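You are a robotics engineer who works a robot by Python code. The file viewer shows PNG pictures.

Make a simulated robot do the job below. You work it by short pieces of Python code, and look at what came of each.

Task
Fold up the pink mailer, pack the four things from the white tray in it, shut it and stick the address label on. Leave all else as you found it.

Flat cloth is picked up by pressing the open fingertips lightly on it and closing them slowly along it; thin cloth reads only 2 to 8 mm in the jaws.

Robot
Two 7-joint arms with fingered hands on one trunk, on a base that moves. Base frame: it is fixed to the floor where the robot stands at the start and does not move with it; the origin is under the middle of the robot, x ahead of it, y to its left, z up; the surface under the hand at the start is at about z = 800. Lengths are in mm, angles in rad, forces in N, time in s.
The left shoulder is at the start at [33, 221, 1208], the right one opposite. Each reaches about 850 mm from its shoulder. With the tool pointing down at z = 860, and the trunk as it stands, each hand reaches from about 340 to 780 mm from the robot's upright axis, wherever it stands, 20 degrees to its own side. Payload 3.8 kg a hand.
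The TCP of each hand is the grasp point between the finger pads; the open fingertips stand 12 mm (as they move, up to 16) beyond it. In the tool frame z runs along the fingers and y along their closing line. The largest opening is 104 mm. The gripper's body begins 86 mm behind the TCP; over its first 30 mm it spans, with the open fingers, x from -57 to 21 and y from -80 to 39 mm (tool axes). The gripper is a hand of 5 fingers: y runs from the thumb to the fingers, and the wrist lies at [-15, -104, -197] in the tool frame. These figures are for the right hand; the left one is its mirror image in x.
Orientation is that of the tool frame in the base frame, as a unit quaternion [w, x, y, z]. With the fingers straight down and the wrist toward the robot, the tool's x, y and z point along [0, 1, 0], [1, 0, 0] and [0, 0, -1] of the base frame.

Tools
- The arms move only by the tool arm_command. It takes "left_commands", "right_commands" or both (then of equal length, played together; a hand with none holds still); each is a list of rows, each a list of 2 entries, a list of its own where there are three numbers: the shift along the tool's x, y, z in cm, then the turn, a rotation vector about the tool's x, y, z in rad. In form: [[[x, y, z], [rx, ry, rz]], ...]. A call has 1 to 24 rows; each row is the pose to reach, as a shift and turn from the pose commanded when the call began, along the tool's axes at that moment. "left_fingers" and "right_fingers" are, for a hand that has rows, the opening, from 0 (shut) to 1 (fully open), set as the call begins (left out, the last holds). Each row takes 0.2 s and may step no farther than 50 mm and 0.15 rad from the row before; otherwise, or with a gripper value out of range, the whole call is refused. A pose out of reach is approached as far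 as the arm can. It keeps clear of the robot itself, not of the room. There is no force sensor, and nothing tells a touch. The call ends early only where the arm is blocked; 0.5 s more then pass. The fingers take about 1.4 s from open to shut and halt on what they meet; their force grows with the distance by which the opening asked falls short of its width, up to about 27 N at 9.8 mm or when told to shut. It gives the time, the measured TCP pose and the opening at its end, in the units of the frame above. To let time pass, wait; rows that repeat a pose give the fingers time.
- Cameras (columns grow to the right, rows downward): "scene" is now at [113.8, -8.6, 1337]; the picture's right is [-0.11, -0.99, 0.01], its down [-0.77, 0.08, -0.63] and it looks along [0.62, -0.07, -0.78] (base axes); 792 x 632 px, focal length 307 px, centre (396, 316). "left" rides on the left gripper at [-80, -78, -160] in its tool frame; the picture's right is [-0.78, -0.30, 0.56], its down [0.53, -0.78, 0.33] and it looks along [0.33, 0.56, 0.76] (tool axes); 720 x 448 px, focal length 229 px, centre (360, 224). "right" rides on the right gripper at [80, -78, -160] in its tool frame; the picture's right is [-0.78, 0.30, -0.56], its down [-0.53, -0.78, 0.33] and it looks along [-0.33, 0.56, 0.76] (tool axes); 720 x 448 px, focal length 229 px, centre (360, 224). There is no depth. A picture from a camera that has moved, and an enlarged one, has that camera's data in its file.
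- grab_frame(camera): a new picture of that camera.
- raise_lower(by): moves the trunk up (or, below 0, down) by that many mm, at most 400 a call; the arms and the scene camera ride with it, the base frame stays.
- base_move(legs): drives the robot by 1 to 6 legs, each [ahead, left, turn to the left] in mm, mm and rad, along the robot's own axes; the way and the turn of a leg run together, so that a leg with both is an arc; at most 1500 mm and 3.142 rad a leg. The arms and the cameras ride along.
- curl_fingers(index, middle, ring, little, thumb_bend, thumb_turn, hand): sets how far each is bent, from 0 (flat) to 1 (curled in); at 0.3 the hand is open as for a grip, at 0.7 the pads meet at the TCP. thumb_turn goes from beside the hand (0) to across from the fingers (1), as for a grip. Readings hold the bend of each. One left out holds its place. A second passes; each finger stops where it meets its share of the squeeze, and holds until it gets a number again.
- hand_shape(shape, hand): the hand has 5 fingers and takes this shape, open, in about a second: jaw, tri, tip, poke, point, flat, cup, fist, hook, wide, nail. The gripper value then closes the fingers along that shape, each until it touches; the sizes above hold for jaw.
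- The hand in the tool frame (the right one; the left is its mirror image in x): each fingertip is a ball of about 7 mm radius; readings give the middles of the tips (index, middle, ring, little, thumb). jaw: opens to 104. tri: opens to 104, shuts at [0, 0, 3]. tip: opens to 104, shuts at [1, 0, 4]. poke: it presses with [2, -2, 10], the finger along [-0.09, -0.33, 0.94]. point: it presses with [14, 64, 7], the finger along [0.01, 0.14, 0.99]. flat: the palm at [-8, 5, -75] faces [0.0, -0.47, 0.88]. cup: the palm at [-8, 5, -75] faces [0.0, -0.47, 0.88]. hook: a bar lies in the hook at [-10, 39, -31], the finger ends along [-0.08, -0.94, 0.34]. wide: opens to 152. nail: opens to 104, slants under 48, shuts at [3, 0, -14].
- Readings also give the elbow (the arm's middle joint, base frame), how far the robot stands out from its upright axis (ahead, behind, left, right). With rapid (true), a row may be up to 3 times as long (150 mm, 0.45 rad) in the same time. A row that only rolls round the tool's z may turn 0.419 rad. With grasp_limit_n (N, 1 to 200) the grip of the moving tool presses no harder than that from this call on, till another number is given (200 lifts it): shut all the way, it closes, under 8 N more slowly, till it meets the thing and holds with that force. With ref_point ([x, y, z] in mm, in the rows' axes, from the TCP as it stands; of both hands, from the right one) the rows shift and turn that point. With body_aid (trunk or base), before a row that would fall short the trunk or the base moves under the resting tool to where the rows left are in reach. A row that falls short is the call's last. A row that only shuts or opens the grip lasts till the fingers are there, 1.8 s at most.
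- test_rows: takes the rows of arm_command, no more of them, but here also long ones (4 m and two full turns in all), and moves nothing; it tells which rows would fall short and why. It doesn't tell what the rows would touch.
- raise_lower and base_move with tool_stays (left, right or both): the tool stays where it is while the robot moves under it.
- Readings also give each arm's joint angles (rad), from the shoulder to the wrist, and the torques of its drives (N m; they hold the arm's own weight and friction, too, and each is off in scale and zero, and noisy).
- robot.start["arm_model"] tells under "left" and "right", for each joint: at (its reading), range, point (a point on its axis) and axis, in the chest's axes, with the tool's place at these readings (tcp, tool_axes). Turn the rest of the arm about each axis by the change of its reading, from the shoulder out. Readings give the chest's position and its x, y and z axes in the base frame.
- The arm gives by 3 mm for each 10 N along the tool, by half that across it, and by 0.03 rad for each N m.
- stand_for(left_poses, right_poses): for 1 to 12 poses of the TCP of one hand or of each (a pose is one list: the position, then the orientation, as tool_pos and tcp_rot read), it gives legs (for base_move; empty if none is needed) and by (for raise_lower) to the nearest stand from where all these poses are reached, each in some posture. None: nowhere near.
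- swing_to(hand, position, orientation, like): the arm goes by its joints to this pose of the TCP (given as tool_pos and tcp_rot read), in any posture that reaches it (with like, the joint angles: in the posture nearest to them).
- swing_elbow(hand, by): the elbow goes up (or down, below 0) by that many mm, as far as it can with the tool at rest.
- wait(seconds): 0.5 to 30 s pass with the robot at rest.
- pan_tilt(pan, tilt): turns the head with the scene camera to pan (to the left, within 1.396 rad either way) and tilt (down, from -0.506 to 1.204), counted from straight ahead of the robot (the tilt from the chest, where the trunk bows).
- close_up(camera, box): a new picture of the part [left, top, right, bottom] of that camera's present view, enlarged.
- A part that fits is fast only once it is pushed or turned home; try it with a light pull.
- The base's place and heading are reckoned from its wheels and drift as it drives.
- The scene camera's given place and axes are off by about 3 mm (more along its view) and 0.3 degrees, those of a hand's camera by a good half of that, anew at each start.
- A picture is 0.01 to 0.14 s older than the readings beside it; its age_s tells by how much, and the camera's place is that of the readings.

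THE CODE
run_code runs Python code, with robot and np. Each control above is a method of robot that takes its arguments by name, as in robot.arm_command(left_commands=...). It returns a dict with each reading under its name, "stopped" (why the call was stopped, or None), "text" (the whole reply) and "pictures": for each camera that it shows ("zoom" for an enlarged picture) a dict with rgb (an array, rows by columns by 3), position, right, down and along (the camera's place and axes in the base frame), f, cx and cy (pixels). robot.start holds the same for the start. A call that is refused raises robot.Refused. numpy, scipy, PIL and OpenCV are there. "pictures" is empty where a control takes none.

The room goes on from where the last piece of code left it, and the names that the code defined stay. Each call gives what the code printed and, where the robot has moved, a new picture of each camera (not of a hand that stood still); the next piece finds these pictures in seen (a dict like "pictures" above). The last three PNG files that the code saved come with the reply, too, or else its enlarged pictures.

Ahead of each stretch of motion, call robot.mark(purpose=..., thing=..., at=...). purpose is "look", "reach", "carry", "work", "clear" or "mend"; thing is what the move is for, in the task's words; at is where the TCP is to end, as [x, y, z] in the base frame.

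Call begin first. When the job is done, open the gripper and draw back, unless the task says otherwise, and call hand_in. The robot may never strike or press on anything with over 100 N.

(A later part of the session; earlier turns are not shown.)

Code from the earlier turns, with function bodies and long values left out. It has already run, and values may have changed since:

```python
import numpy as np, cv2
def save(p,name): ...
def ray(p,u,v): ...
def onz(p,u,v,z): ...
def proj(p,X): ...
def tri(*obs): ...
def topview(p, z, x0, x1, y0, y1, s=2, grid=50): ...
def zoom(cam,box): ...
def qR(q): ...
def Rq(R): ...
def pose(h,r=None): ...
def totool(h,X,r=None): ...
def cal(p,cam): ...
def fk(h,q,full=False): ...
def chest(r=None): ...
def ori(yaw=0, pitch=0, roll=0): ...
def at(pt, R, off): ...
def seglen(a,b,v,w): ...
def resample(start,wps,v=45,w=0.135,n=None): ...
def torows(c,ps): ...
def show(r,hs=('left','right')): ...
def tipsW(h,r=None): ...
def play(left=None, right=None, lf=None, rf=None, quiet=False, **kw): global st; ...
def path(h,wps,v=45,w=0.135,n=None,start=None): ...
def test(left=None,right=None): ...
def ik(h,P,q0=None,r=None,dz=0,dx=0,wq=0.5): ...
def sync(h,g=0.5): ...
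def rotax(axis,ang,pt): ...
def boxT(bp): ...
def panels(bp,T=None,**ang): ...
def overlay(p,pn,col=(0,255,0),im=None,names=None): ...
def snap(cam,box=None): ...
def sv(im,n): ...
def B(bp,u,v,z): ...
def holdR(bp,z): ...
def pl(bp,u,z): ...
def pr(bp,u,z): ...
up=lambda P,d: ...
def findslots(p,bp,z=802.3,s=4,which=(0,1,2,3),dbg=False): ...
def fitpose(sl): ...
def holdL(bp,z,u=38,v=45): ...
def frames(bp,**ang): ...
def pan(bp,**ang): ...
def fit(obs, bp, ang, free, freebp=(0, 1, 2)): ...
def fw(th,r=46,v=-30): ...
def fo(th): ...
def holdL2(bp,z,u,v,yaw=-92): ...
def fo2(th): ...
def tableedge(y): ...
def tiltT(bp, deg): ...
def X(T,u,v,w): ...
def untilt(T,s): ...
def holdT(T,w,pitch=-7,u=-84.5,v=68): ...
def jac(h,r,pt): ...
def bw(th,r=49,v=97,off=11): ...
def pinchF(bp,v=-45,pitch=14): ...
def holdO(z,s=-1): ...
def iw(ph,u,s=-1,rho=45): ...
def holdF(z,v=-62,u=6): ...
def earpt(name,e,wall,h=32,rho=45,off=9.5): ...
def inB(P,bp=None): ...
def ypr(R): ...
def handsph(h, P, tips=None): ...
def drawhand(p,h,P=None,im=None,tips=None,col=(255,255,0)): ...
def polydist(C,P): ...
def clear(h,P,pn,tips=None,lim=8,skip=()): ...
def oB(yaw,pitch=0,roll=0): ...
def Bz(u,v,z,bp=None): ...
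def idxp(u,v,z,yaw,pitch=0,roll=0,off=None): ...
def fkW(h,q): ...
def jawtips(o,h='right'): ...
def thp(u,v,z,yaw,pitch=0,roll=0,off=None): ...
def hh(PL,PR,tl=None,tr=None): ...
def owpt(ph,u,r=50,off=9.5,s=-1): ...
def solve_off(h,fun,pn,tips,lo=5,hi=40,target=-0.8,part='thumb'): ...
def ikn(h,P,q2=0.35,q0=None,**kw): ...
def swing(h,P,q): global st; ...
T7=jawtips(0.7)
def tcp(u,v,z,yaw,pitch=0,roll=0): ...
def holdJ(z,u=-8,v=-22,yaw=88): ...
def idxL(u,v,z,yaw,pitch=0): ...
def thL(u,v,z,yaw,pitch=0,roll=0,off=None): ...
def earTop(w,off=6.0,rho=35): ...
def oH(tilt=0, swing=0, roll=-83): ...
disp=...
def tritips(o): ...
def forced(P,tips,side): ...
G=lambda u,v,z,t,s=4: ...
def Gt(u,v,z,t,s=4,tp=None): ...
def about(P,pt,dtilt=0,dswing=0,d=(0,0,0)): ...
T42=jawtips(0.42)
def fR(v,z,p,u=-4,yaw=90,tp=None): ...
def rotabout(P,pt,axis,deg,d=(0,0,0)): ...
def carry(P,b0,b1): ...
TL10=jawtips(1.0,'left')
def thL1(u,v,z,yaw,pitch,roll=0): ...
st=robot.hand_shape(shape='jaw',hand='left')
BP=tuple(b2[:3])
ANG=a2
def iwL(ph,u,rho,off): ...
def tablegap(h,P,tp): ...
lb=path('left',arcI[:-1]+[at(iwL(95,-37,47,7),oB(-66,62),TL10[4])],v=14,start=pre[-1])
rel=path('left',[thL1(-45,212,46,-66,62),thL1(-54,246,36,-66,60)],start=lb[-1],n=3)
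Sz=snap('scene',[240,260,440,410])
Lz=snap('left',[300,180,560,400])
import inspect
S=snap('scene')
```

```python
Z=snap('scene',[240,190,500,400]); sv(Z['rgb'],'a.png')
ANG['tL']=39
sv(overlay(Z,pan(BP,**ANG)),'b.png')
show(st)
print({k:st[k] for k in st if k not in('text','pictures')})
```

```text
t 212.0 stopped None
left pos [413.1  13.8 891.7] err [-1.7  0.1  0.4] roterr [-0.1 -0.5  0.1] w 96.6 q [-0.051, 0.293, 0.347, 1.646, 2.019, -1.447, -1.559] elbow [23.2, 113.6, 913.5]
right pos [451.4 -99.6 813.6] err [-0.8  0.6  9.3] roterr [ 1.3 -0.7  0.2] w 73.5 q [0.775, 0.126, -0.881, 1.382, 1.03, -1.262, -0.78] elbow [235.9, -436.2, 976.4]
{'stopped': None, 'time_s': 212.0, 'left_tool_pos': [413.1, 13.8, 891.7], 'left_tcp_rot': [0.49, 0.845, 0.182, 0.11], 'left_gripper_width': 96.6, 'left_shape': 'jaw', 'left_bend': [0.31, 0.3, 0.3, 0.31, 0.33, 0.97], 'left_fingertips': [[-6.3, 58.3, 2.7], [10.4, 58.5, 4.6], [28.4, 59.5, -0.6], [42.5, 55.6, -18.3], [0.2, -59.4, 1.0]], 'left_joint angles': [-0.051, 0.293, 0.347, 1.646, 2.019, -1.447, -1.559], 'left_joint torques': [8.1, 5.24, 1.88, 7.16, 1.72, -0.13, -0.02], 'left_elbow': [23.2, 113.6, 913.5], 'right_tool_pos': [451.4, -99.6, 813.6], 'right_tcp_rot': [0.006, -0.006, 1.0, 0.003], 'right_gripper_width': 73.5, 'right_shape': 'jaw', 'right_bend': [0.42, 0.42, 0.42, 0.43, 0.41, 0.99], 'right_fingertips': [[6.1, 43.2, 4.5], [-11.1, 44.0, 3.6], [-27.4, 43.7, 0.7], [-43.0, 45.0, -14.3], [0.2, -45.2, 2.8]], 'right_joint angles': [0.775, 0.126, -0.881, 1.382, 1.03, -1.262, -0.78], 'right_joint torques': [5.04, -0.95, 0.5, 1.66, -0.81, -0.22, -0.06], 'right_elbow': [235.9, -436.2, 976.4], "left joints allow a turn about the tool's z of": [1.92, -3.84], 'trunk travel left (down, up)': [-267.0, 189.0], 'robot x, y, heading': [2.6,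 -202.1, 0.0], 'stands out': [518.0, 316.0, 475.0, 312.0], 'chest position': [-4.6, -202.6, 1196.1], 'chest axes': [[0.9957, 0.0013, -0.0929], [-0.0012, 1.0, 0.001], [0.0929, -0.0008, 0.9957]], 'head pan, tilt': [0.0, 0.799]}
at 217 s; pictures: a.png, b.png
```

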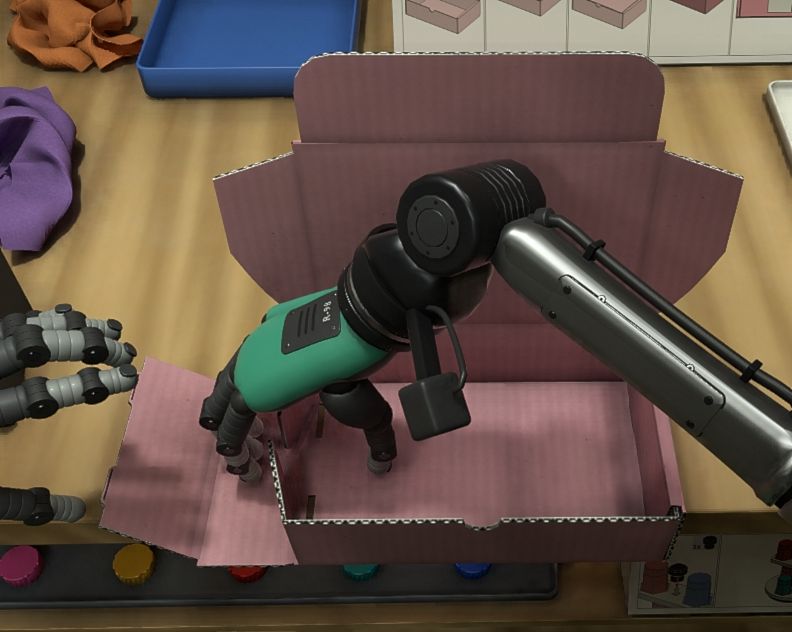

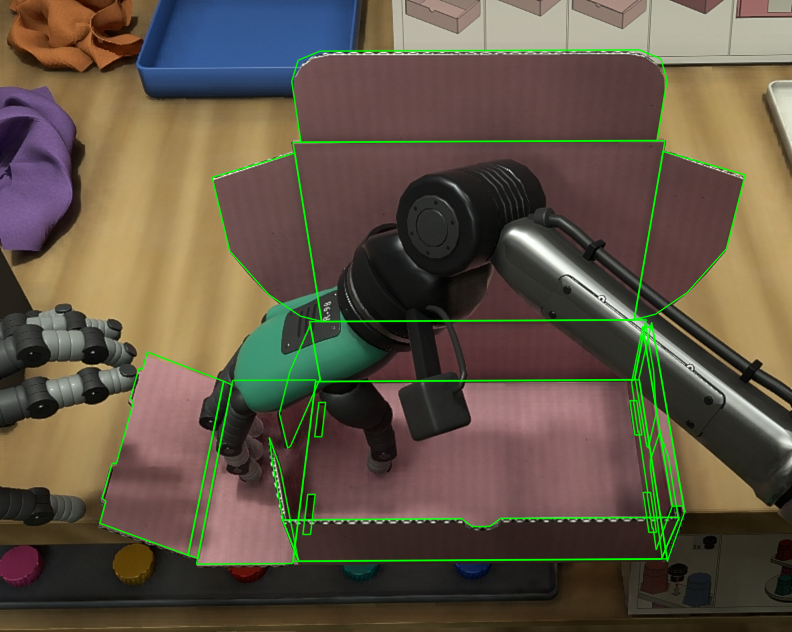

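```python
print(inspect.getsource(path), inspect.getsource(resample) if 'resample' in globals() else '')
print(disp.keys())
pn0=pan(BP,**ANG)
# right hand path
wR=[tcp(-6,106,40,90,-1),tcp(-6,104,78,90,0),tcp(-6,60,84,90,0),tcp(-6,0,60,90,1),tcp(-6,-25,25,90,1),tcp(-6,-25,4,90,1)]
pR=path('right',wR)
for P in pR: print(inB(P[0]).round(0),clear('right',P,pn0,T7,lim=8))
keyO=[(0,-58,55),(20,-58,54),(40,-52,52),(58,-38,50),(75,-22,48),(88,-12,46),(98,-8,45)]
PHo=tcp(-6,-25,4,90,1)
wO=[]
for ph,u,r in keyO:
    a=dict(ANG); a['oL']=ph; pn=pan(BP,**a)
    yaw=-66-4*min(ph,90)/90
    fun=lambda o: at(owpt(ph,u,r,o,s=1),oB(yaw,60),TL10[4])
    o=solve_off('left',fun,[pn['oL'],pn['tL'],pn['iL']],TL10)
    P=fun(o); wO.append(P)
    q,e,pts=ik('left',P)
    print(ph,o,inB(owpt(ph,u,r,o,s=1)).round(0),clear('left',P,pn,TL10,lim=10),tablegap('left',P,TL10),clear('left',P,disp,TL10,lim=25),hh(P,PHo,TL10,T7),q.round(2),round(e,1))
```

```text
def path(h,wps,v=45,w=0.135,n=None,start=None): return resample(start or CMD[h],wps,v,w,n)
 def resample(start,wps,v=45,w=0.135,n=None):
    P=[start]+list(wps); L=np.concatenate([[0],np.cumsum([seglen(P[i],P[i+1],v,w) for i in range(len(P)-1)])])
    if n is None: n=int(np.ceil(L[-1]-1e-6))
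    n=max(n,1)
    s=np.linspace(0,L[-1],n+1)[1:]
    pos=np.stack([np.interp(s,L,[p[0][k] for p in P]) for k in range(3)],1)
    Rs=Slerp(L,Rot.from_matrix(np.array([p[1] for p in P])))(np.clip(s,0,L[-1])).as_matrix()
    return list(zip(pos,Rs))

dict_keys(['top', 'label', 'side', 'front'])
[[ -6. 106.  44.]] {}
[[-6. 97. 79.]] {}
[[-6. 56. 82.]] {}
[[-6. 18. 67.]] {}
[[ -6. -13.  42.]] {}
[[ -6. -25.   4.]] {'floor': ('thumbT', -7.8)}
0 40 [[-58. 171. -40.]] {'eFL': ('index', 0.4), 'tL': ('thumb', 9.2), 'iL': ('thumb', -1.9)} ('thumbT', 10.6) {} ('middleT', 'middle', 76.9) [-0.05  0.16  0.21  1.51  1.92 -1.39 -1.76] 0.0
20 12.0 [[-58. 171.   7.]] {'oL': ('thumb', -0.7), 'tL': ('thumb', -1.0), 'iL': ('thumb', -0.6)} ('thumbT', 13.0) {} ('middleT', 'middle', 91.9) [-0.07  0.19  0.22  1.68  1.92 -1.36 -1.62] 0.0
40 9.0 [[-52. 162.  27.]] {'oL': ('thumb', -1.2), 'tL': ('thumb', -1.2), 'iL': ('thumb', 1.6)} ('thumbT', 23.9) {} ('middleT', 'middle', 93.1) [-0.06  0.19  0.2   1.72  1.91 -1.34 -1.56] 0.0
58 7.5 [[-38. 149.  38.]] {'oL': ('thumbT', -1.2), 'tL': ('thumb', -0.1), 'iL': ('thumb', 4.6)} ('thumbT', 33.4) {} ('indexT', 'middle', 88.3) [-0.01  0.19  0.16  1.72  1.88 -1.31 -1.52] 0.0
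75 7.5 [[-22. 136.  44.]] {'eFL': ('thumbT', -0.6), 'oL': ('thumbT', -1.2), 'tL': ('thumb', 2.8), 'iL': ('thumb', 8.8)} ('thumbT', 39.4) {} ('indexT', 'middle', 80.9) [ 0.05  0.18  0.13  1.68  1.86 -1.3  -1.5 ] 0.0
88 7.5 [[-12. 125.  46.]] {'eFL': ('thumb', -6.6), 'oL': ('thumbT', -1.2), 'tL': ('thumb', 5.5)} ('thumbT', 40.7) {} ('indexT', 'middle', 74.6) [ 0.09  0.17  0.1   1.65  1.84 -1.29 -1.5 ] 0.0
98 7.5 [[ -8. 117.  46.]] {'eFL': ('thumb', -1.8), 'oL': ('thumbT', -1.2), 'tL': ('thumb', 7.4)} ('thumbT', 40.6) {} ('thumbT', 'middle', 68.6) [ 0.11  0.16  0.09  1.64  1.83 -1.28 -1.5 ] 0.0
at 217 s; pictures: none, as the robot has not moved
```

```python
wL=[thL1(-58,232,14,-66,60),thL1(-58,218,-2,-66,60)]
pR=path('right',wR[:-1],v=38)+[tcp(-6,-25,10,90,1),tcp(-6,-25,4,90,1)]
pL=path('left',wL,n=len(pR))
for P in pL: print(clear('left',P,pn0,TL10,lim=12),tablegap('left',P,TL10),clear('left',P,disp,TL10,lim=25))
for P in pR: print(inB(P[0]).round(0),clear('right',P,pn0,T7,lim=8))
for P in [thL1(-58,200,-12,-66,60),thL1(-57,183,-20,-66,60),thL1(-58,171,-18,-66,60),thL1(-58,171,-5,-66,60)]: print(clear('left',P,pn0,TL10,lim=15),tablegap('left',P,TL10),clear('left',P,disp,TL10,lim=25))
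test(pL,pR)
```

```text
{'iL': ('thumbT', 11.2)} ('thumbT', 29.4) {}
{'iL': ('thumbT', 11.5)} ('thumbT', 25.8) {}
{} ('thumbT', 22.3) {}
{} ('thumbT', 19.2) {}
{} ('thumbT', 16.5) {}
{} ('thumbT', 14.1) {}
{} ('thumbT', 12.1) {}
{'iL': ('thumb', 11.5)} ('thumbT', 10.8) {}
{'iL': ('thumb', 10.8)} ('thumbT', 10.3) {}
[[ -6. 106.  35.]] {}
[[ -6. 105.  67.]] {}
[[-6. 82. 81.]] {}
[[-6. 51. 80.]] {}
[[-6. 21. 68.]] {}
[[-6. -6. 52.]] {}
[[ -6. -25.  25.]] {}
[[ -6. -25.  10.]] {'floor': ('thumbT', -1.8)}
[[ -6. -25.   4.]] {'floor': ('thumbT', -7.8)}
{'iL': ('thumb', 1.1)} ('thumbT', 10.4) {}
{'oL': ('thumb', 9.9), 'tL': ('thumb', 8.1), 'iL': ('thumb', -4.8)} ('thumbT', 9.5) {}
{'oL': ('thumb', -1.1), 'tL': ('thumb', -2.9), 'iL': ('thumb', -6.8)} ('thumbT', 10.6) {}
{'oL': ('thumb', -8.4), 'tL': ('thumb', -9.4), 'iL': ('thumb', -9.0)} ('thumbT', 10.6) {}
every row is in reach
left fingertips at the last pose, as now bent (base frame): [[417.0, -46.0, 902.0], [434.0, -40.0, 902.0], [448.0, -30.0, 905.0], [454.0, -7.0, 911.0], [399.0, 11.0, 801.0]]
right fingertips at the last pose, as now bent (base frame): [[447.0, -190.0, 803.0], [464.0, -189.0, 804.0], [480.0, -187.0, 807.0], [496.0, -186.0, 821.0], [454.0, -273.0, 803.0]]
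at 219 s; pictures: scene, right
```

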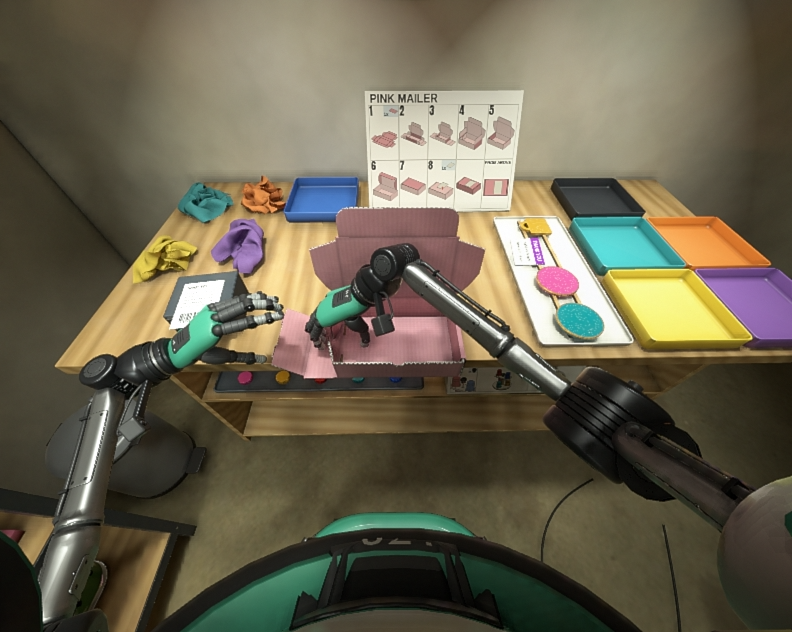

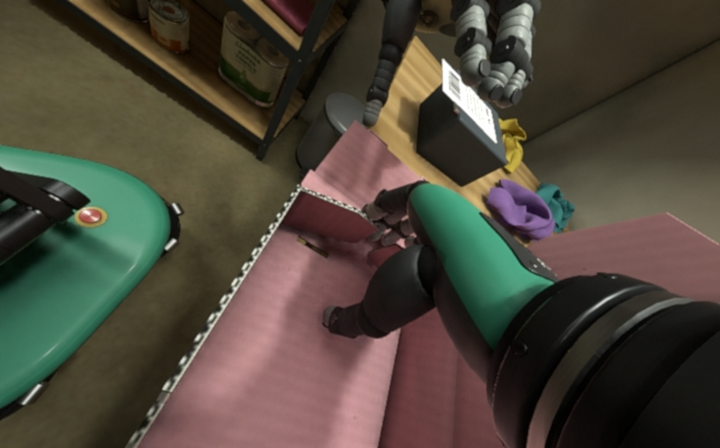

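```python
robot.mark(purpose='reach',thing='pink mailer floor (hold it) and left side wall',at=[float(x) for x in pR[-1][0]])
r=play(pL,pR)
PH=pR[-1]
Z=snap('scene',[240,190,500,400]); sv(overlay(Z,pan(BP,**ANG)),'b.png')
```

```text
t 221.4 stopped None
left pos [411.1 -13.6 852.7] err [ 0.1  0.7 -0.6] roterr [-0.1 -0.5  0.2] w 96.6 q [-0.059, 0.234, 0.293, 1.587, 1.976, -1.435, -1.66] elbow [23.2, 95.7, 910.8]
right pos [ 453.6 -228.9  815.3] err [0.3 2.2 9. ] roterr [-0.3 -0.4  0.2] w 73.0 q [0.651, 0.424, -0.717, 1.592, 1.187, -1.344, -0.925] elbow [204.3, -526.7, 971.1]
at 221 s; pictures: scene, right, left, b.png
```

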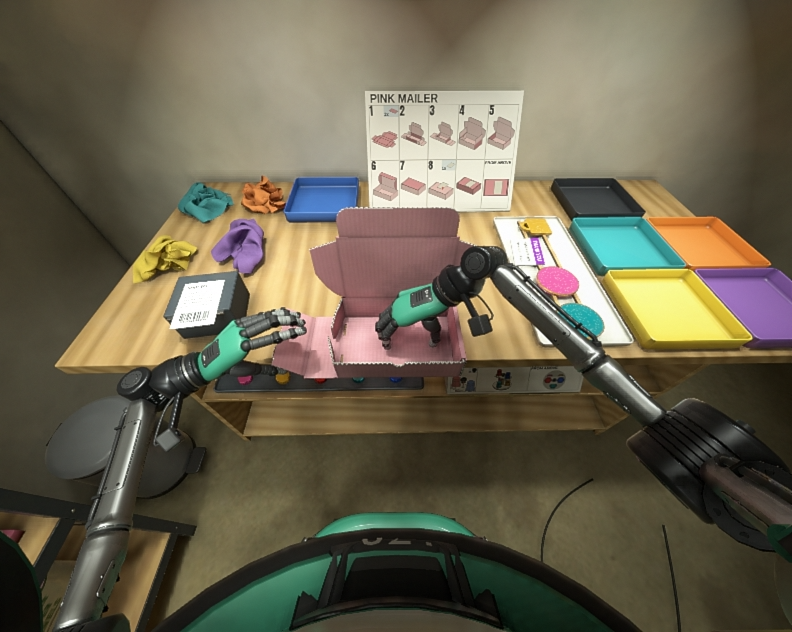

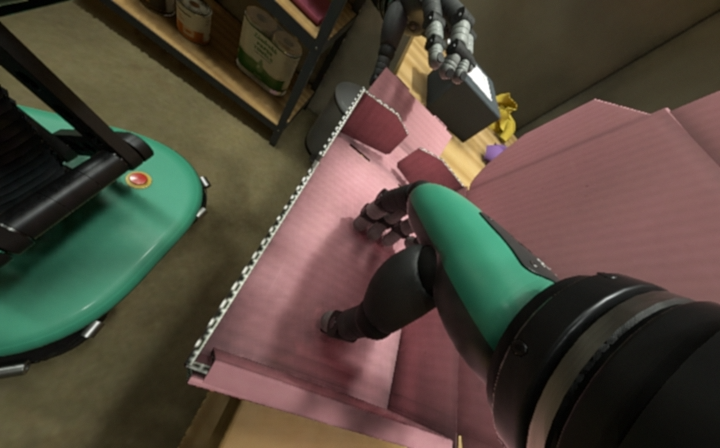

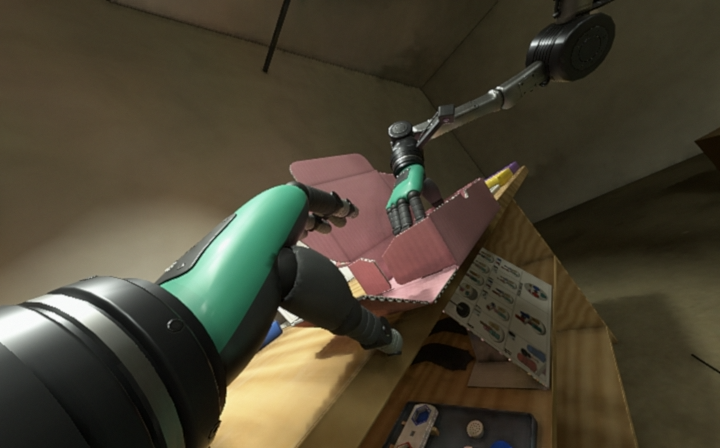

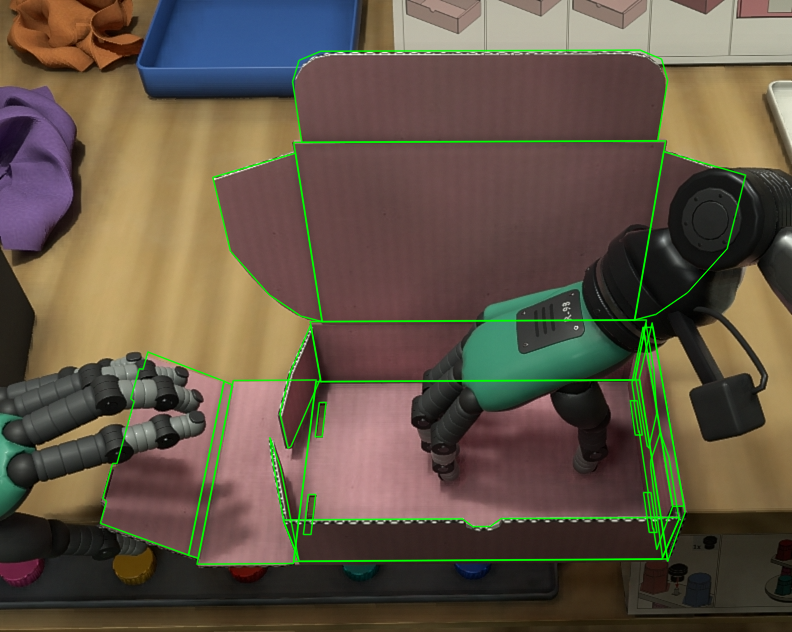

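```python
offs=[18,12,9,7.5,7.5,7.5,7.5]
wO=[at(owpt(ph,u,r,o,s=1),oB(-66-4*min(ph,90)/90,60),TL10[4]) for (ph,u,r),o in zip(keyO,offs)]
wL=[thL1(-58,200,-14,-66,60),thL1(-57,183,-20,-66,60)]+wO
pL=path('left',wL,v=13)
print(len(pL))
for P in pL: print(inB(P[0]+P[1]@TL10[4]).round(0),tablegap('left',P,TL10),hh(P,PH,TL10,T7),clear('left',P,{k:pn0[k] for k in ['lid','B','F','dL']},TL10,lim=20))
test(pL)
```

```text
13
[[-58. 207.  -9.]] ('thumbT', 10.3) ('indexT', 'middle', 117.3) {}
[[-58. 196. -15.]] ('thumbT', 10.2) ('indexT', 'middle', 105.4) {}
[[-57. 184. -20.]] ('thumbT', 9.6) ('indexT', 'middle', 93.3) {}
[[-58. 172. -18.]] ('thumbT', 10.6) ('middleT', 'middle', 82.9) {}
[[-58. 171.  -6.]] ('thumbT', 10.6) ('middleT', 'middle', 86.6) {}
[[-58. 171.   7.]] ('thumbT', 12.8) ('middleT', 'middle', 91.8) {}
[[-55. 166.  18.]] ('thumbT', 17.7) ('middleT', 'middle', 92.3) {}
[[-50. 160.  28.]] ('thumbT', 24.8) ('middleT', 'middle', 92.3) {}
[[-42. 153.  35.]] ('thumbT', 30.1) ('indexT', 'middle', 89.4) {}
[[-33. 145.  40.]] ('thumbT', 35.2) ('indexT', 'middle', 85.8) {}
[[-24. 137.  44.]] ('thumbT', 38.8) ('indexT', 'middle', 81.5) {}
[[-15. 128.  45.]] ('thumbT', 40.4) ('indexT', 'middle', 76.3) {}
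[[ -8. 117.  46.]] ('thumbT', 40.6) ('thumbT', 'middle', 68.6) {}
every row is in reach
left fingertips at the last pose, as now bent (base frame): [[464.0, -148.0, 949.0], [481.0, -143.0, 950.0], [495.0, -134.0, 953.0], [503.0, -112.0, 959.0], [449.0, -90.0, 848.0]]
at 223 s; pictures: scene
```

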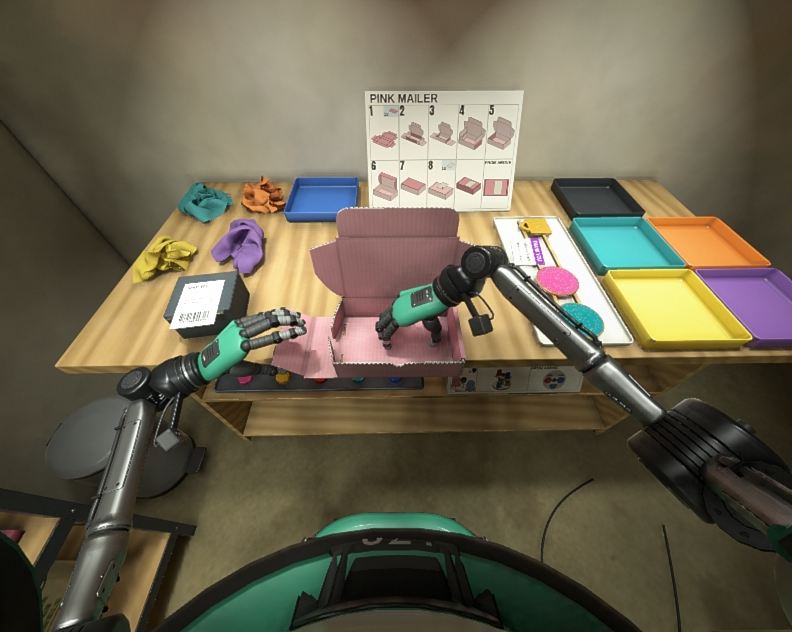

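```python
robot.mark(purpose='work',thing='pink mailer: fold the left side wall up',at=[float(x) for x in pL[-1][0]])
pL=path('left',wL,v=11)
k=len(pL)-4
r=play(pL[:k])
Z=snap('scene',[240,190,500,400]); a=dict(ANG); a['oL']=55; sv(overlay(Z,pan(BP,**a)),'b.png'); sv(Z['rgb'],'a.png')
print(inB(tipsW('left')).round(0))
```

```text
t 226.3 stopped None
left pos [431.8 -86.2 894.6] err [-1.  -0.4  0. ] roterr [ 0.4 -0.  -0. ] w 97.6 q [-0.012, 0.25, 0.115, 1.726, 1.929, -1.26, -1.534] elbow [35.2, 94.6, 908.0]
[[-21.  88. 141.]
 [ -5.  93. 140.]
 [ 11. 103. 144.]
 [ 18. 124. 150.]
 [-37. 145.  41.]]
at 226 s; pictures: scene, left, b.png, a.png
```

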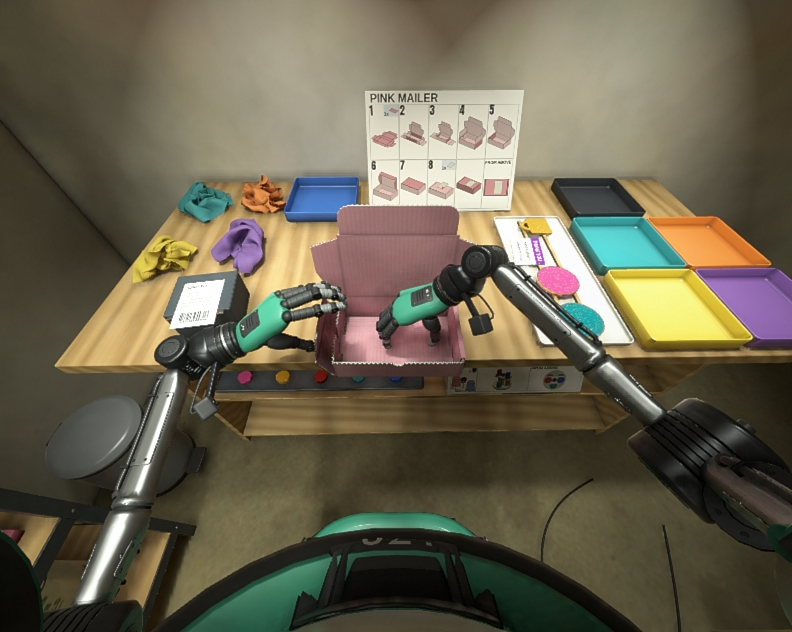

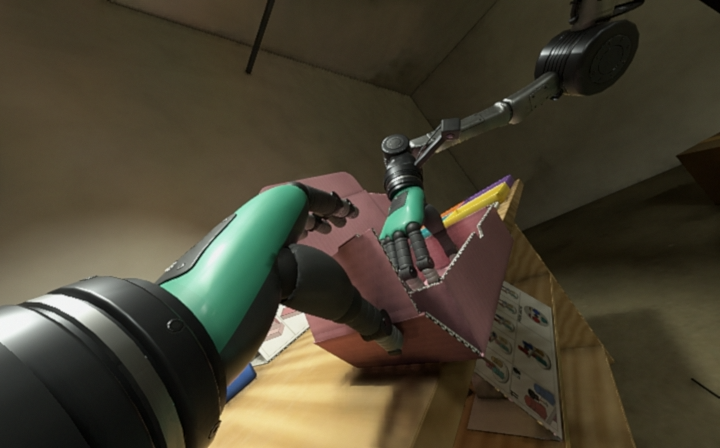

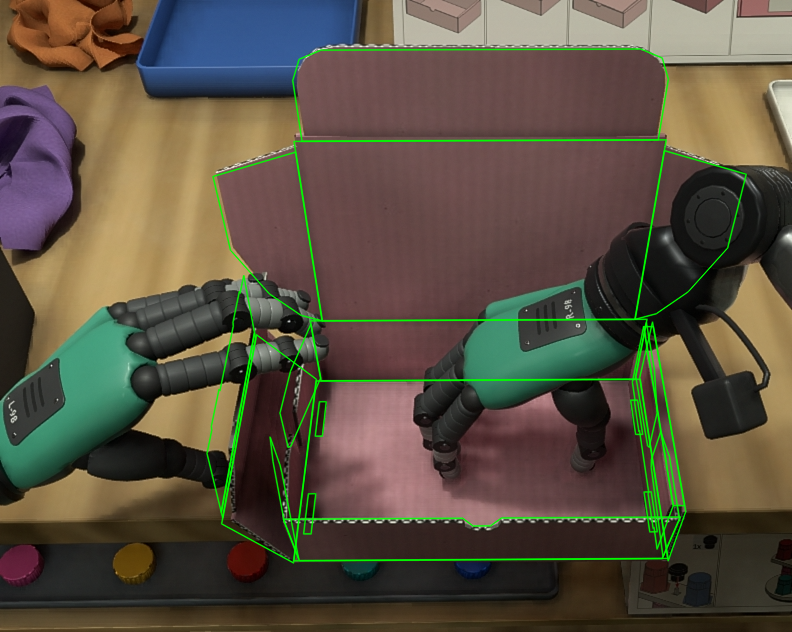

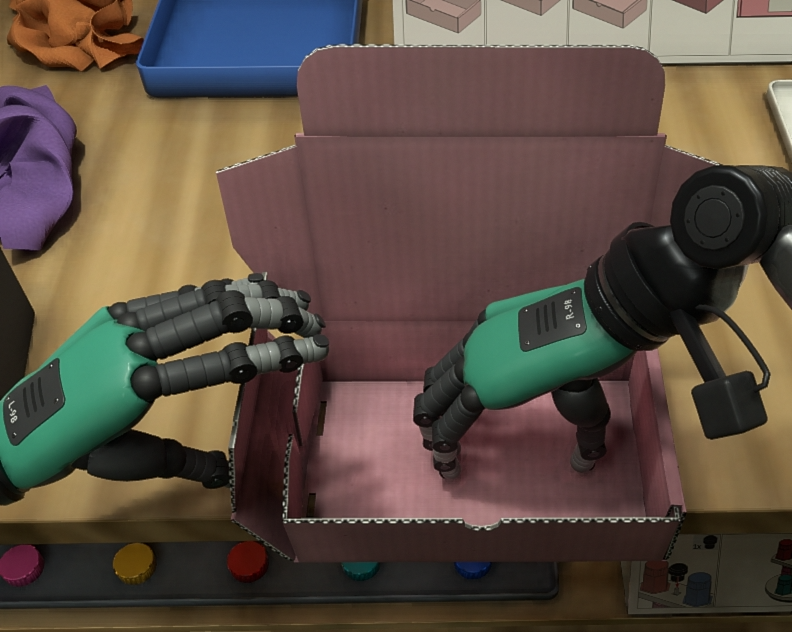

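```python
r=play(pL[k:])
Z=snap('scene',[240,190,500,400]); a=dict(ANG); a['oL']=95; sv(overlay(Z,pan(BP,**a)),'b.png'); sv(Z['rgb'],'a.png')
print(inB(tipsW('left')).round(0))
```

```text
t 227.8 stopped None
left pos [ 457.4 -114.1  900.6] err [-2.6  1.4 -0.3] roterr [0.4 0.1 0.3] w 95.1 q [0.091, 0.222, 0.044, 1.663, 1.881, -1.225, -1.511] elbow [65.4, 88.0, 909.3]
[[  4.  60. 147.]
 [ 20.  64. 146.]
 [ 36.  74. 150.]
 [ 43.  95. 156.]
 [-10. 120.  46.]]
at 228 s; pictures: scene, left, b.png, a.png
```

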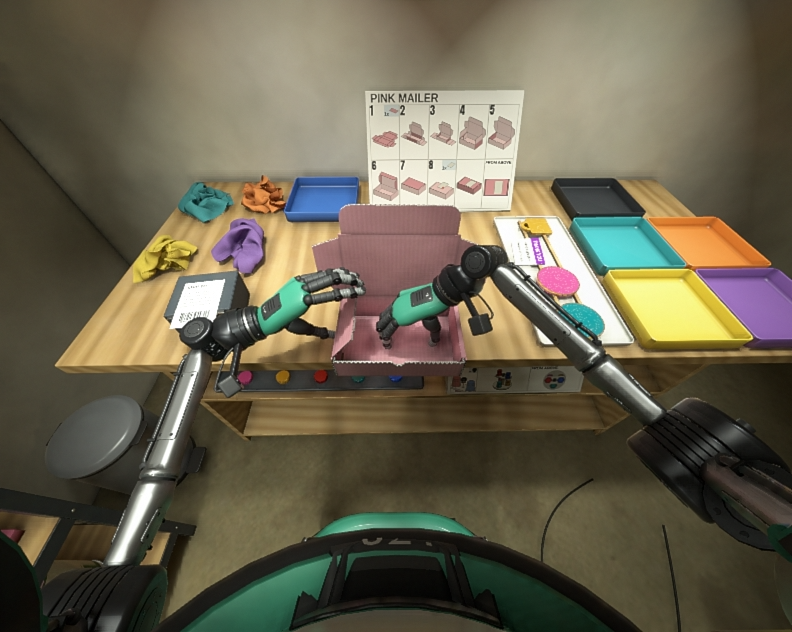

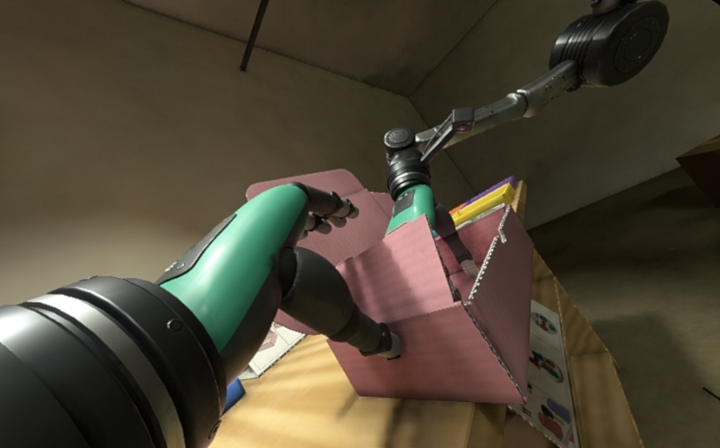

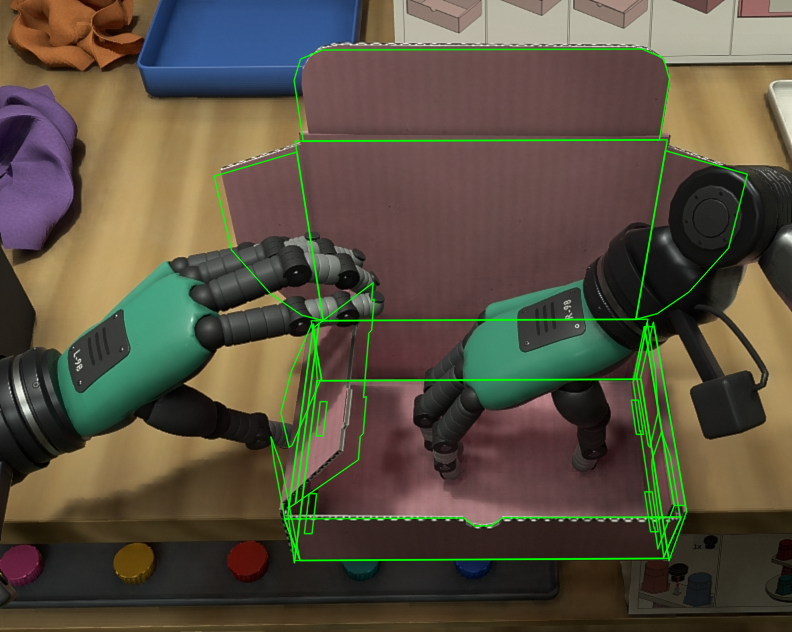

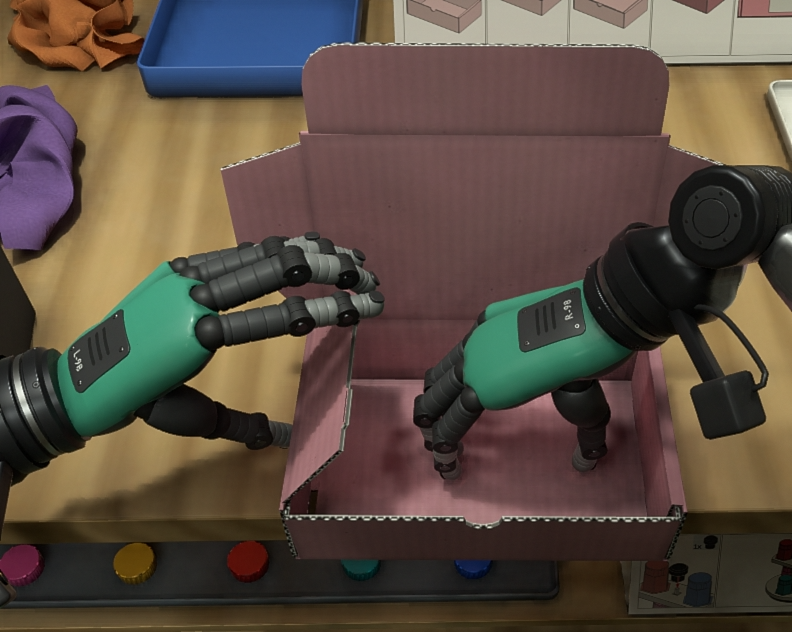

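```python
TL42=jawtips(0.42,'left')
def fL(v,z,p,u=-4,yaw=-90,tp=None): return at(Bz(u,v,z),oB(yaw,p),(TL42 if tp is None else tp)[1])
print(T42,TL42)
a=dict(ANG); a.update(oL=44,tL=35,eFL=85,eBL=85,B=85); pn44=pan(BP,**a)
wA=[thL1(-12,150,46,-72,59),thL1(-18,205,48,-78,55),thL1(-22,250,48,-84,45)]
pA=path('left',wA,v=35)
for P in pA: print(inB(P[0]).round(0),inB(P[0]+P[1]@TL10[1]).round(0),clear('left',P,pn44,TL10,lim=15),clear('left',P,disp,TL10,lim=30),tablegap('left',P,TL10))
wB=[fL(198,105,33),fL(190,84,26),fL(184,78,25)]
pB=path('left',wB,v=25,start=pA[-1])
for i,P in enumerate(pB):
    tp=jawtips(max(0.42,1-0.14*(i)),'left')
    print(inB(P[0]).round(0),inB(P[0]+P[1]@tp[1]).round(0),clear('left',P,pn44,tp,lim=15),clear('left',P,disp,tp,lim=30),tablegap('left',P,tp))
wC=[fL(165,76,25),fL(120,77,26),fL(92,76,28),fL(71,72,27),fL(69,63,21),fL(68,52,14),fL(68,41,7)]
q=None
a=dict(ANG); a.update(oL=90,tL=90,iL=0,eFL=90,eBL=90,B=85); pn90=pan(BP,**a)
for P in wB+wC:
    q,e,pts=ik('left',P,q0=q)
    print(inB(P[0]).round(0),inB(P[0]+P[1]@TL42[4]).round(0),q.round(2),round(e,1),hh(P,PH,TL42,T7),clear('left',P,{k:pn90[k] for k in ['lid','B','F','dL','oL']},TL42,lim=15))
```

```text
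[[  6.    28.84   3.58]
 [-11.    28.84   4.  ]
 [-27.42  29.84   0.  ]
 [-42.42  29.74 -14.94]
 [  0.   -29.84   2.58]] [[ -6.    28.84   3.58]
 [ 11.    28.84   4.  ]
 [ 27.42  29.84   0.  ]
 [ 42.42  29.74 -14.94]
 [ -0.   -29.84   2.58]]
[[ -3. 124.  98.]] [[ 18.  95. 147.]] {'oL': ('thumbT', -0.7), 'tL': ('thumb', -4.7), 'iL': ('thumb', -9.1)} {} ('thumbT', 41.1)
[[ -9. 158.  98.]] [[ 11. 125. 145.]] {} {} ('thumbT', 42.4)
[[-14. 186.  96.]] [[  4. 148. 140.]] {} {} ('thumbT', 42.8)
[[-18. 209.  92.]] [[ -2. 166. 131.]] {} {} ('thumbT', 43.0)
[[-16. 218.  92.]] [[ -3. 170. 126.]] {'iL': ('indexT', 13.0)} {} ('thumbT', 48.6)
[[-15. 223.  88.]] [[ -4. 176. 111.]] {'iL': ('indexT', 0.9)} {} ('thumbT', 53.9)
[[-15. 212.  69.]] [[ -4. 170.  85.]] {'iL': ('ring', -8.2)} {} ('thumbT', 43.2)
[[-15. 224.  93.]] [[-15. 248.  74.]] [ 0.37  0.6  -0.03  1.47  1.83 -1.66 -1.41] 0.0 ('middle', 'middle', 158.6) {}
[[-15. 218.  75.]] [[-15. 243.  60.]] [ 0.37  0.62 -0.08  1.52  1.73 -1.62 -1.38] 0.0 ('middle', 'middle', 142.8) {}
[[-15. 212.  69.]] [[-15. 238.  54.]] [ 0.37  0.61 -0.1   1.53  1.71 -1.6  -1.37] 0.0 ('middle', 'middle', 135.0) {}
[[-15. 193.  67.]] [[-15. 219.  52.]] [ 0.37  0.59 -0.12  1.56  1.68 -1.57 -1.35] 0.0 ('middle', 'middle', 116.3) {}
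[[-15. 148.  68.]] [[-15. 173.  53.]] [ 0.37  0.53 -0.17  1.61  1.64 -1.51 -1.29] 0.0 ('middle', 'middle', 74.9) {'oL': ('middleT', 9.6)}
[[-15. 119.  66.]] [[-15. 144.  50.]] [ 0.37  0.48 -0.2   1.61  1.62 -1.48 -1.28] 0.0 ('middle', 'middle', 49.3) {}
[[-15.  99.  62.]] [[-15. 124.  47.]] [ 0.38  0.45 -0.24  1.63  1.58 -1.45 -1.25] 0.0 ('middle', 'middle', 28.7) {'oL': ('thumbT', -0.8)}
[[-15.  97.  56.]] [[-15. 124.  43.]] [ 0.41  0.47 -0.29  1.66  1.49 -1.44 -1.19] 0.0 ('middle', 'middle', 22.4) {'oL': ('thumbT', -0.4)}
[[-15.  97.  49.]] [[-15. 125.  39.]] [ 0.44  0.48 -0.36  1.69  1.39 -1.45 -1.11] 0.0 ('middle', 'middle', 15.1) {'oL': ('thumbT', 0.6)}
[[-15.  97.  41.]] [[-15. 126.  35.]] [ 0.49  0.48 -0.42  1.71  1.28 -1.47 -1.04] 0.0 ('middle', 'middle', 8.2) {'oL': ('thumbT', 1.7)}
at 228 s; pictures: none, as the robot has not moved
```

```python
wA=[thL1(-12,150,46,-72,59),thL1(-18,205,48,-78,55),thL1(-22,258,48,-84,47)]
pA=path('left',wA,v=35)
wB=[fL(206,116,38),fL(204,96,31),fL(196,82,26),fL(186,78,25)]
pB=path('left',wB,v=14,start=pA[-1])
for i,P in enumerate(pB):
    for o in (max(0.42,1-0.14*(i)),):
        tp=jawtips(o,'left')
        print(round(o,2),inB(P[0]).round(0),inB(P[0]+P[1]@tp[1]).round(0),clear('left',P,pn44,tp,lim=15),clear('left',P,disp,tp,lim=30),tablegap('left',P,tp))
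```

```text
1.0 [[-16. 226.  98.]] [[ -3. 180. 134.]] {} {} ('thumbT', 52.1)
0.86 [[-15. 231.  97.]] [[ -4. 187. 124.]] {} {} ('thumbT', 59.0)
0.72 [[-15. 231.  85.]] [[ -4. 191. 104.]] {'iL': ('middleT', 11.5)} {} ('thumbT', 54.3)
0.58 [[-15. 225.  74.]] [[ -4. 190.  87.]] {'iL': ('middle', 4.3)} {} ('thumbT', 50.1)
0.44 [[-15. 214.  69.]] [[ -4. 185.  78.]] {'iL': ('middle', -3.7)} {} ('thumbT', 49.1)
at 228 s; pictures: none, as the robot has not moved
```

```python
robot.mark(purpose='reach',thing='pink mailer: left inner wall',at=[float(x) for x in wB[-1][0]])
r=play(pA)
Z=snap('scene',[240,190,500,400]); sv(overlay(Z,pn44),'b.png'); sv(Z['rgb'],'a.png')
```

```text
t 229.2 stopped None
left pos [437.6  12.4 896.1] err [-1.8 -0.1  0.6] roterr [-0.1 -0.5  0.2] w 101.5 q [0.251, 0.511, 0.103, 1.45, 1.96, -1.613, -1.48] elbow [104.6, 165.5, 946.1]
at 229 s; pictures: scene, left, b.png, a.png
```

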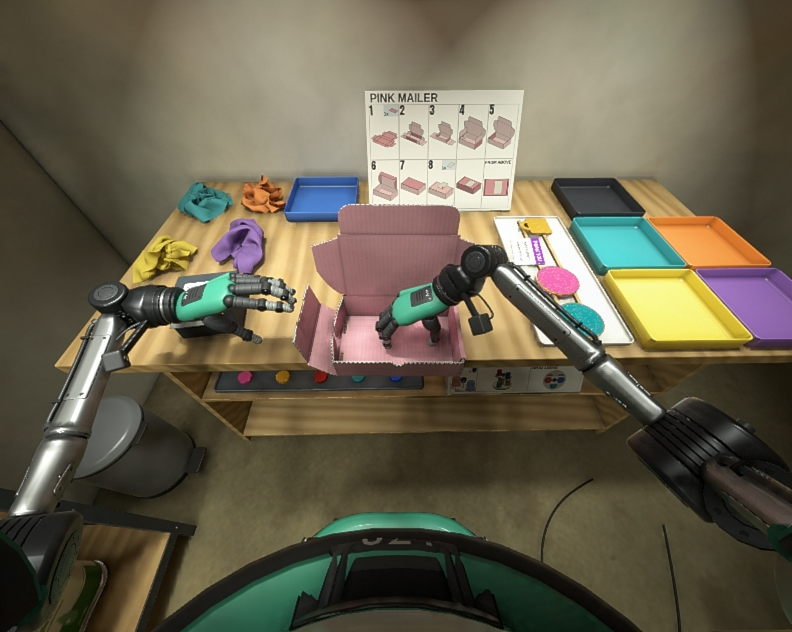

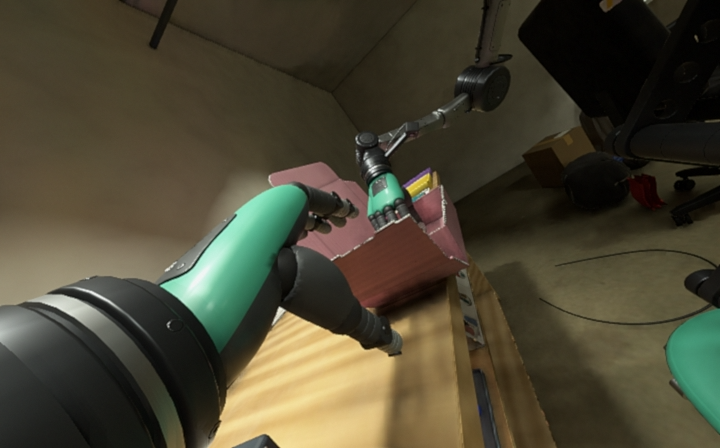

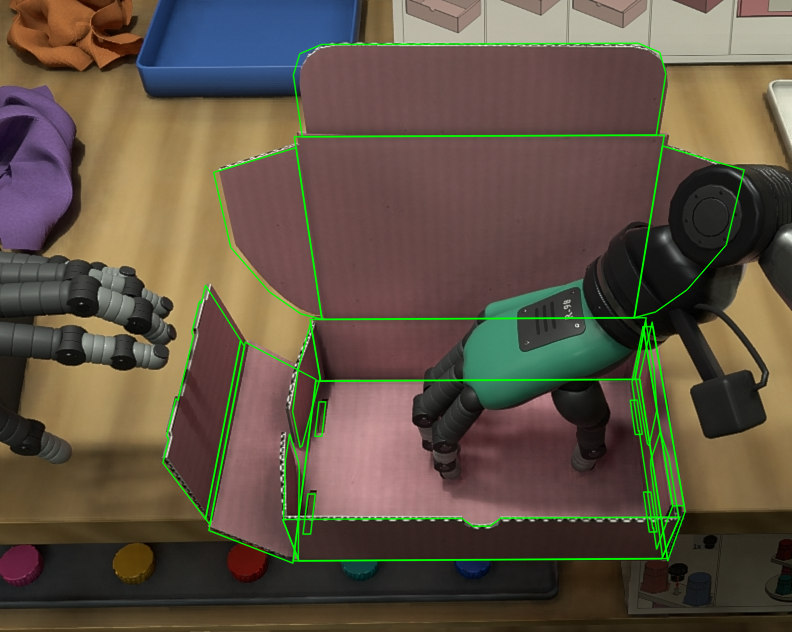

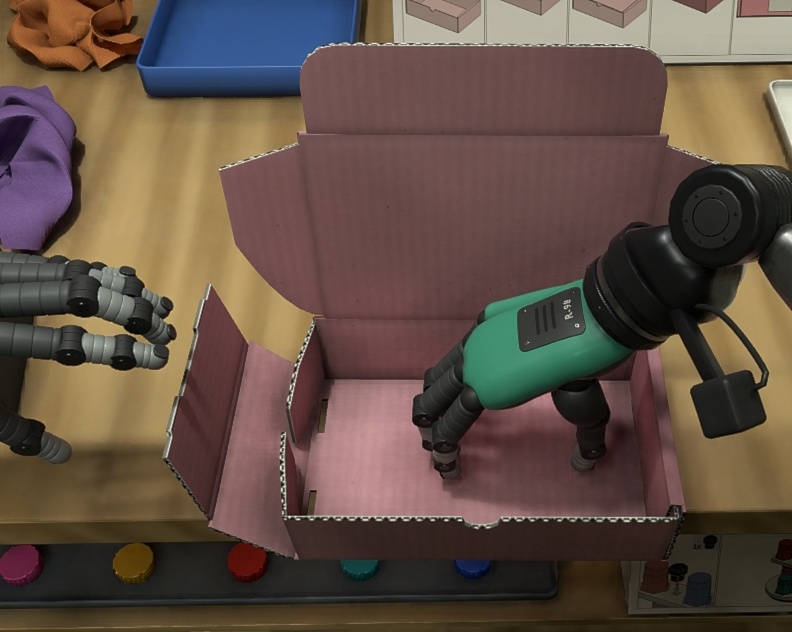

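```python
BP=(460.0,-206.8,0.3)
wB=[fL(206,116,38),fL(204,96,31),fL(198,82,26),fL(190,78,25)]
pB=path('left',wB,n=6)
r=play(pB,lf=0.42,grasp_limit_n=200)
print(np.array(st['left_fingertips']).round(0))
wC=[fL(165,76,25),fL(120,77,26),fL(92,76,28),fL(71,72,27)]
robot.mark(purpose='work',thing='pink mailer: roll the left inner wall over the ears',at=[float(x) for x in wC[-1][0]])
if abs(st['left_gripper_width']-44)<6:
    r=play(path('left',wC,v=13))
Z=snap('scene',[240,190,500,400]); a=dict(ANG); a.update(oL=90,tL=90,iL=0,eFL=90,eBL=90,B=85); sv(overlay(Z,pan(BP,**a)),'b.png'); sv(Z['rgb'],'a.png')
print(inB(tipsW('left')).round(0))
```

```text
t 230.9 stopped None
left pos [443.5  11.  871.9] err [-0.4  0.1  0.2] roterr [ 0.  -0.2 -0.1] w 43.4 q [0.372, 0.613, -0.089, 1.525, 1.705, -1.616, -1.384] elbow [129.8, 184.0, 968.9]
[[ -6.  28.   5.]
 [ 11.  29.   4.]
 [ 28.  29.   1.]
 [ 42.  31. -12.]
 [ -0. -29.   3.]]
t 233.4 stopped None
left pos [ 444.6 -108.   865.8] err [0.1 0.4 1. ] roterr [ 0.2 -0.2 -0.1] w 44.8 q [0.387, 0.466, -0.258, 1.634, 1.587, -1.433, -1.251] elbow [139.5, 146.3, 948.0]
[[-21.  71.  72.]
 [ -4.  72.  73.]
 [ 13.  72.  76.]
 [ 27.  77.  88.]
 [-14. 124.  47.]]
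at 233 s; pictures: scene, left, b.png, a.png
```

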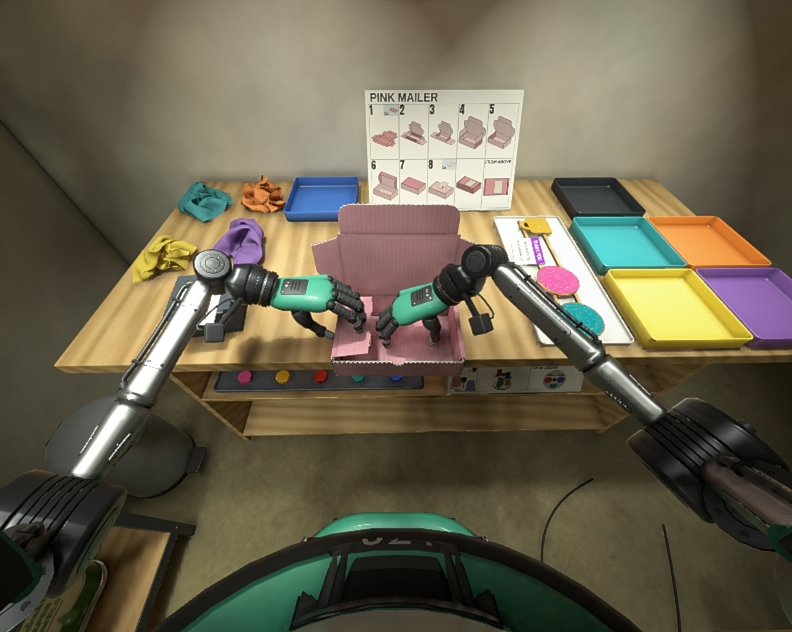

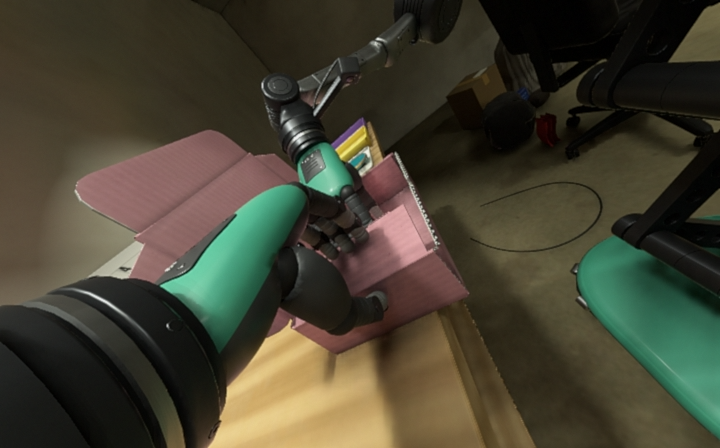

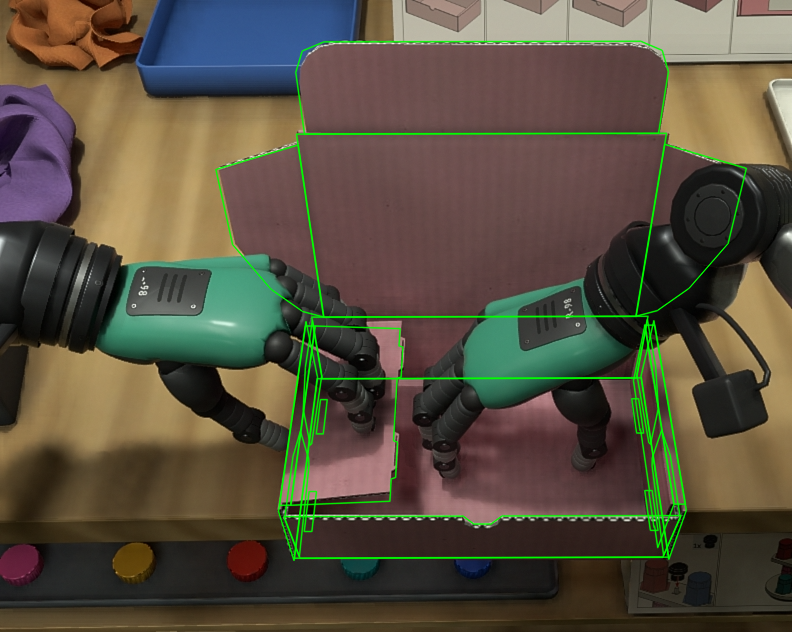

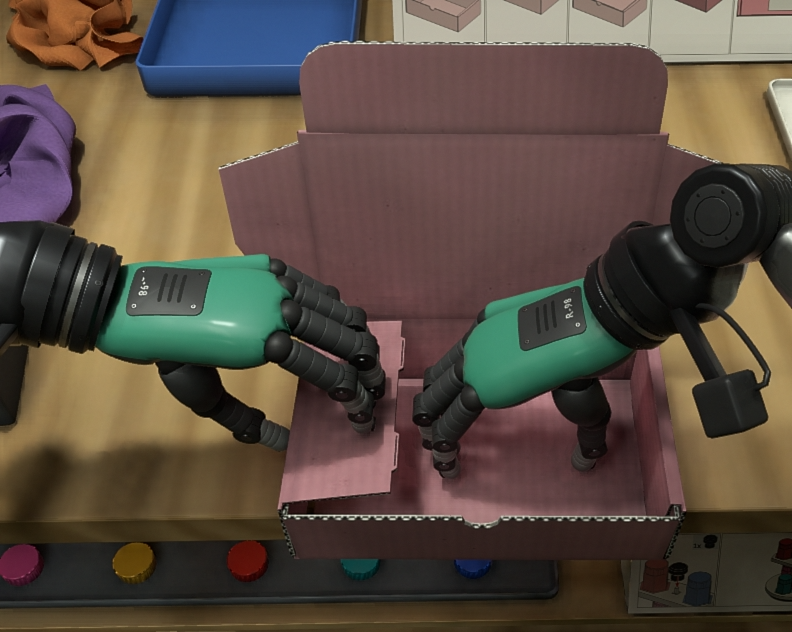

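```python
wD=[fL(69,63,21),fL(68,52,14),fL(69,41,8)]
print([hh(P,pose('right'),TL42,T7) for P in wD])
robot.mark(purpose='work',thing='pink mailer: roll the left inner wall down',at=[float(x) for x in wD[-1][0]])
r=play(path('left',wD,n=6))
Z=snap('scene',[240,190,500,400]); sv(Z['rgb'],'a.png')
print(inB(tipsW('left')).round(0))
```

```text
[('middle', 'middle', 17.6), ('middle', 'middle', 10.6), ('middle', 'middle', 5.4)]
t 235.1 stopped None
left pos [ 443.8 -107.9  842.5] err [-0.7  0.9 -0.7] roterr [ 0.1 -0.4 -0.2] w 42.9 q [0.485, 0.504, -0.433, 1.709, 1.314, -1.449, -1.054] elbow [163.6, 150.8, 959.2]
[[-22.  70.  40.]
 [ -4.  69.  41.]
 [ 13.  70.  43.]
 [ 27.  70.  57.]
 [-15. 128.  32.]]
at 235 s; pictures: scene, left, a.png
```

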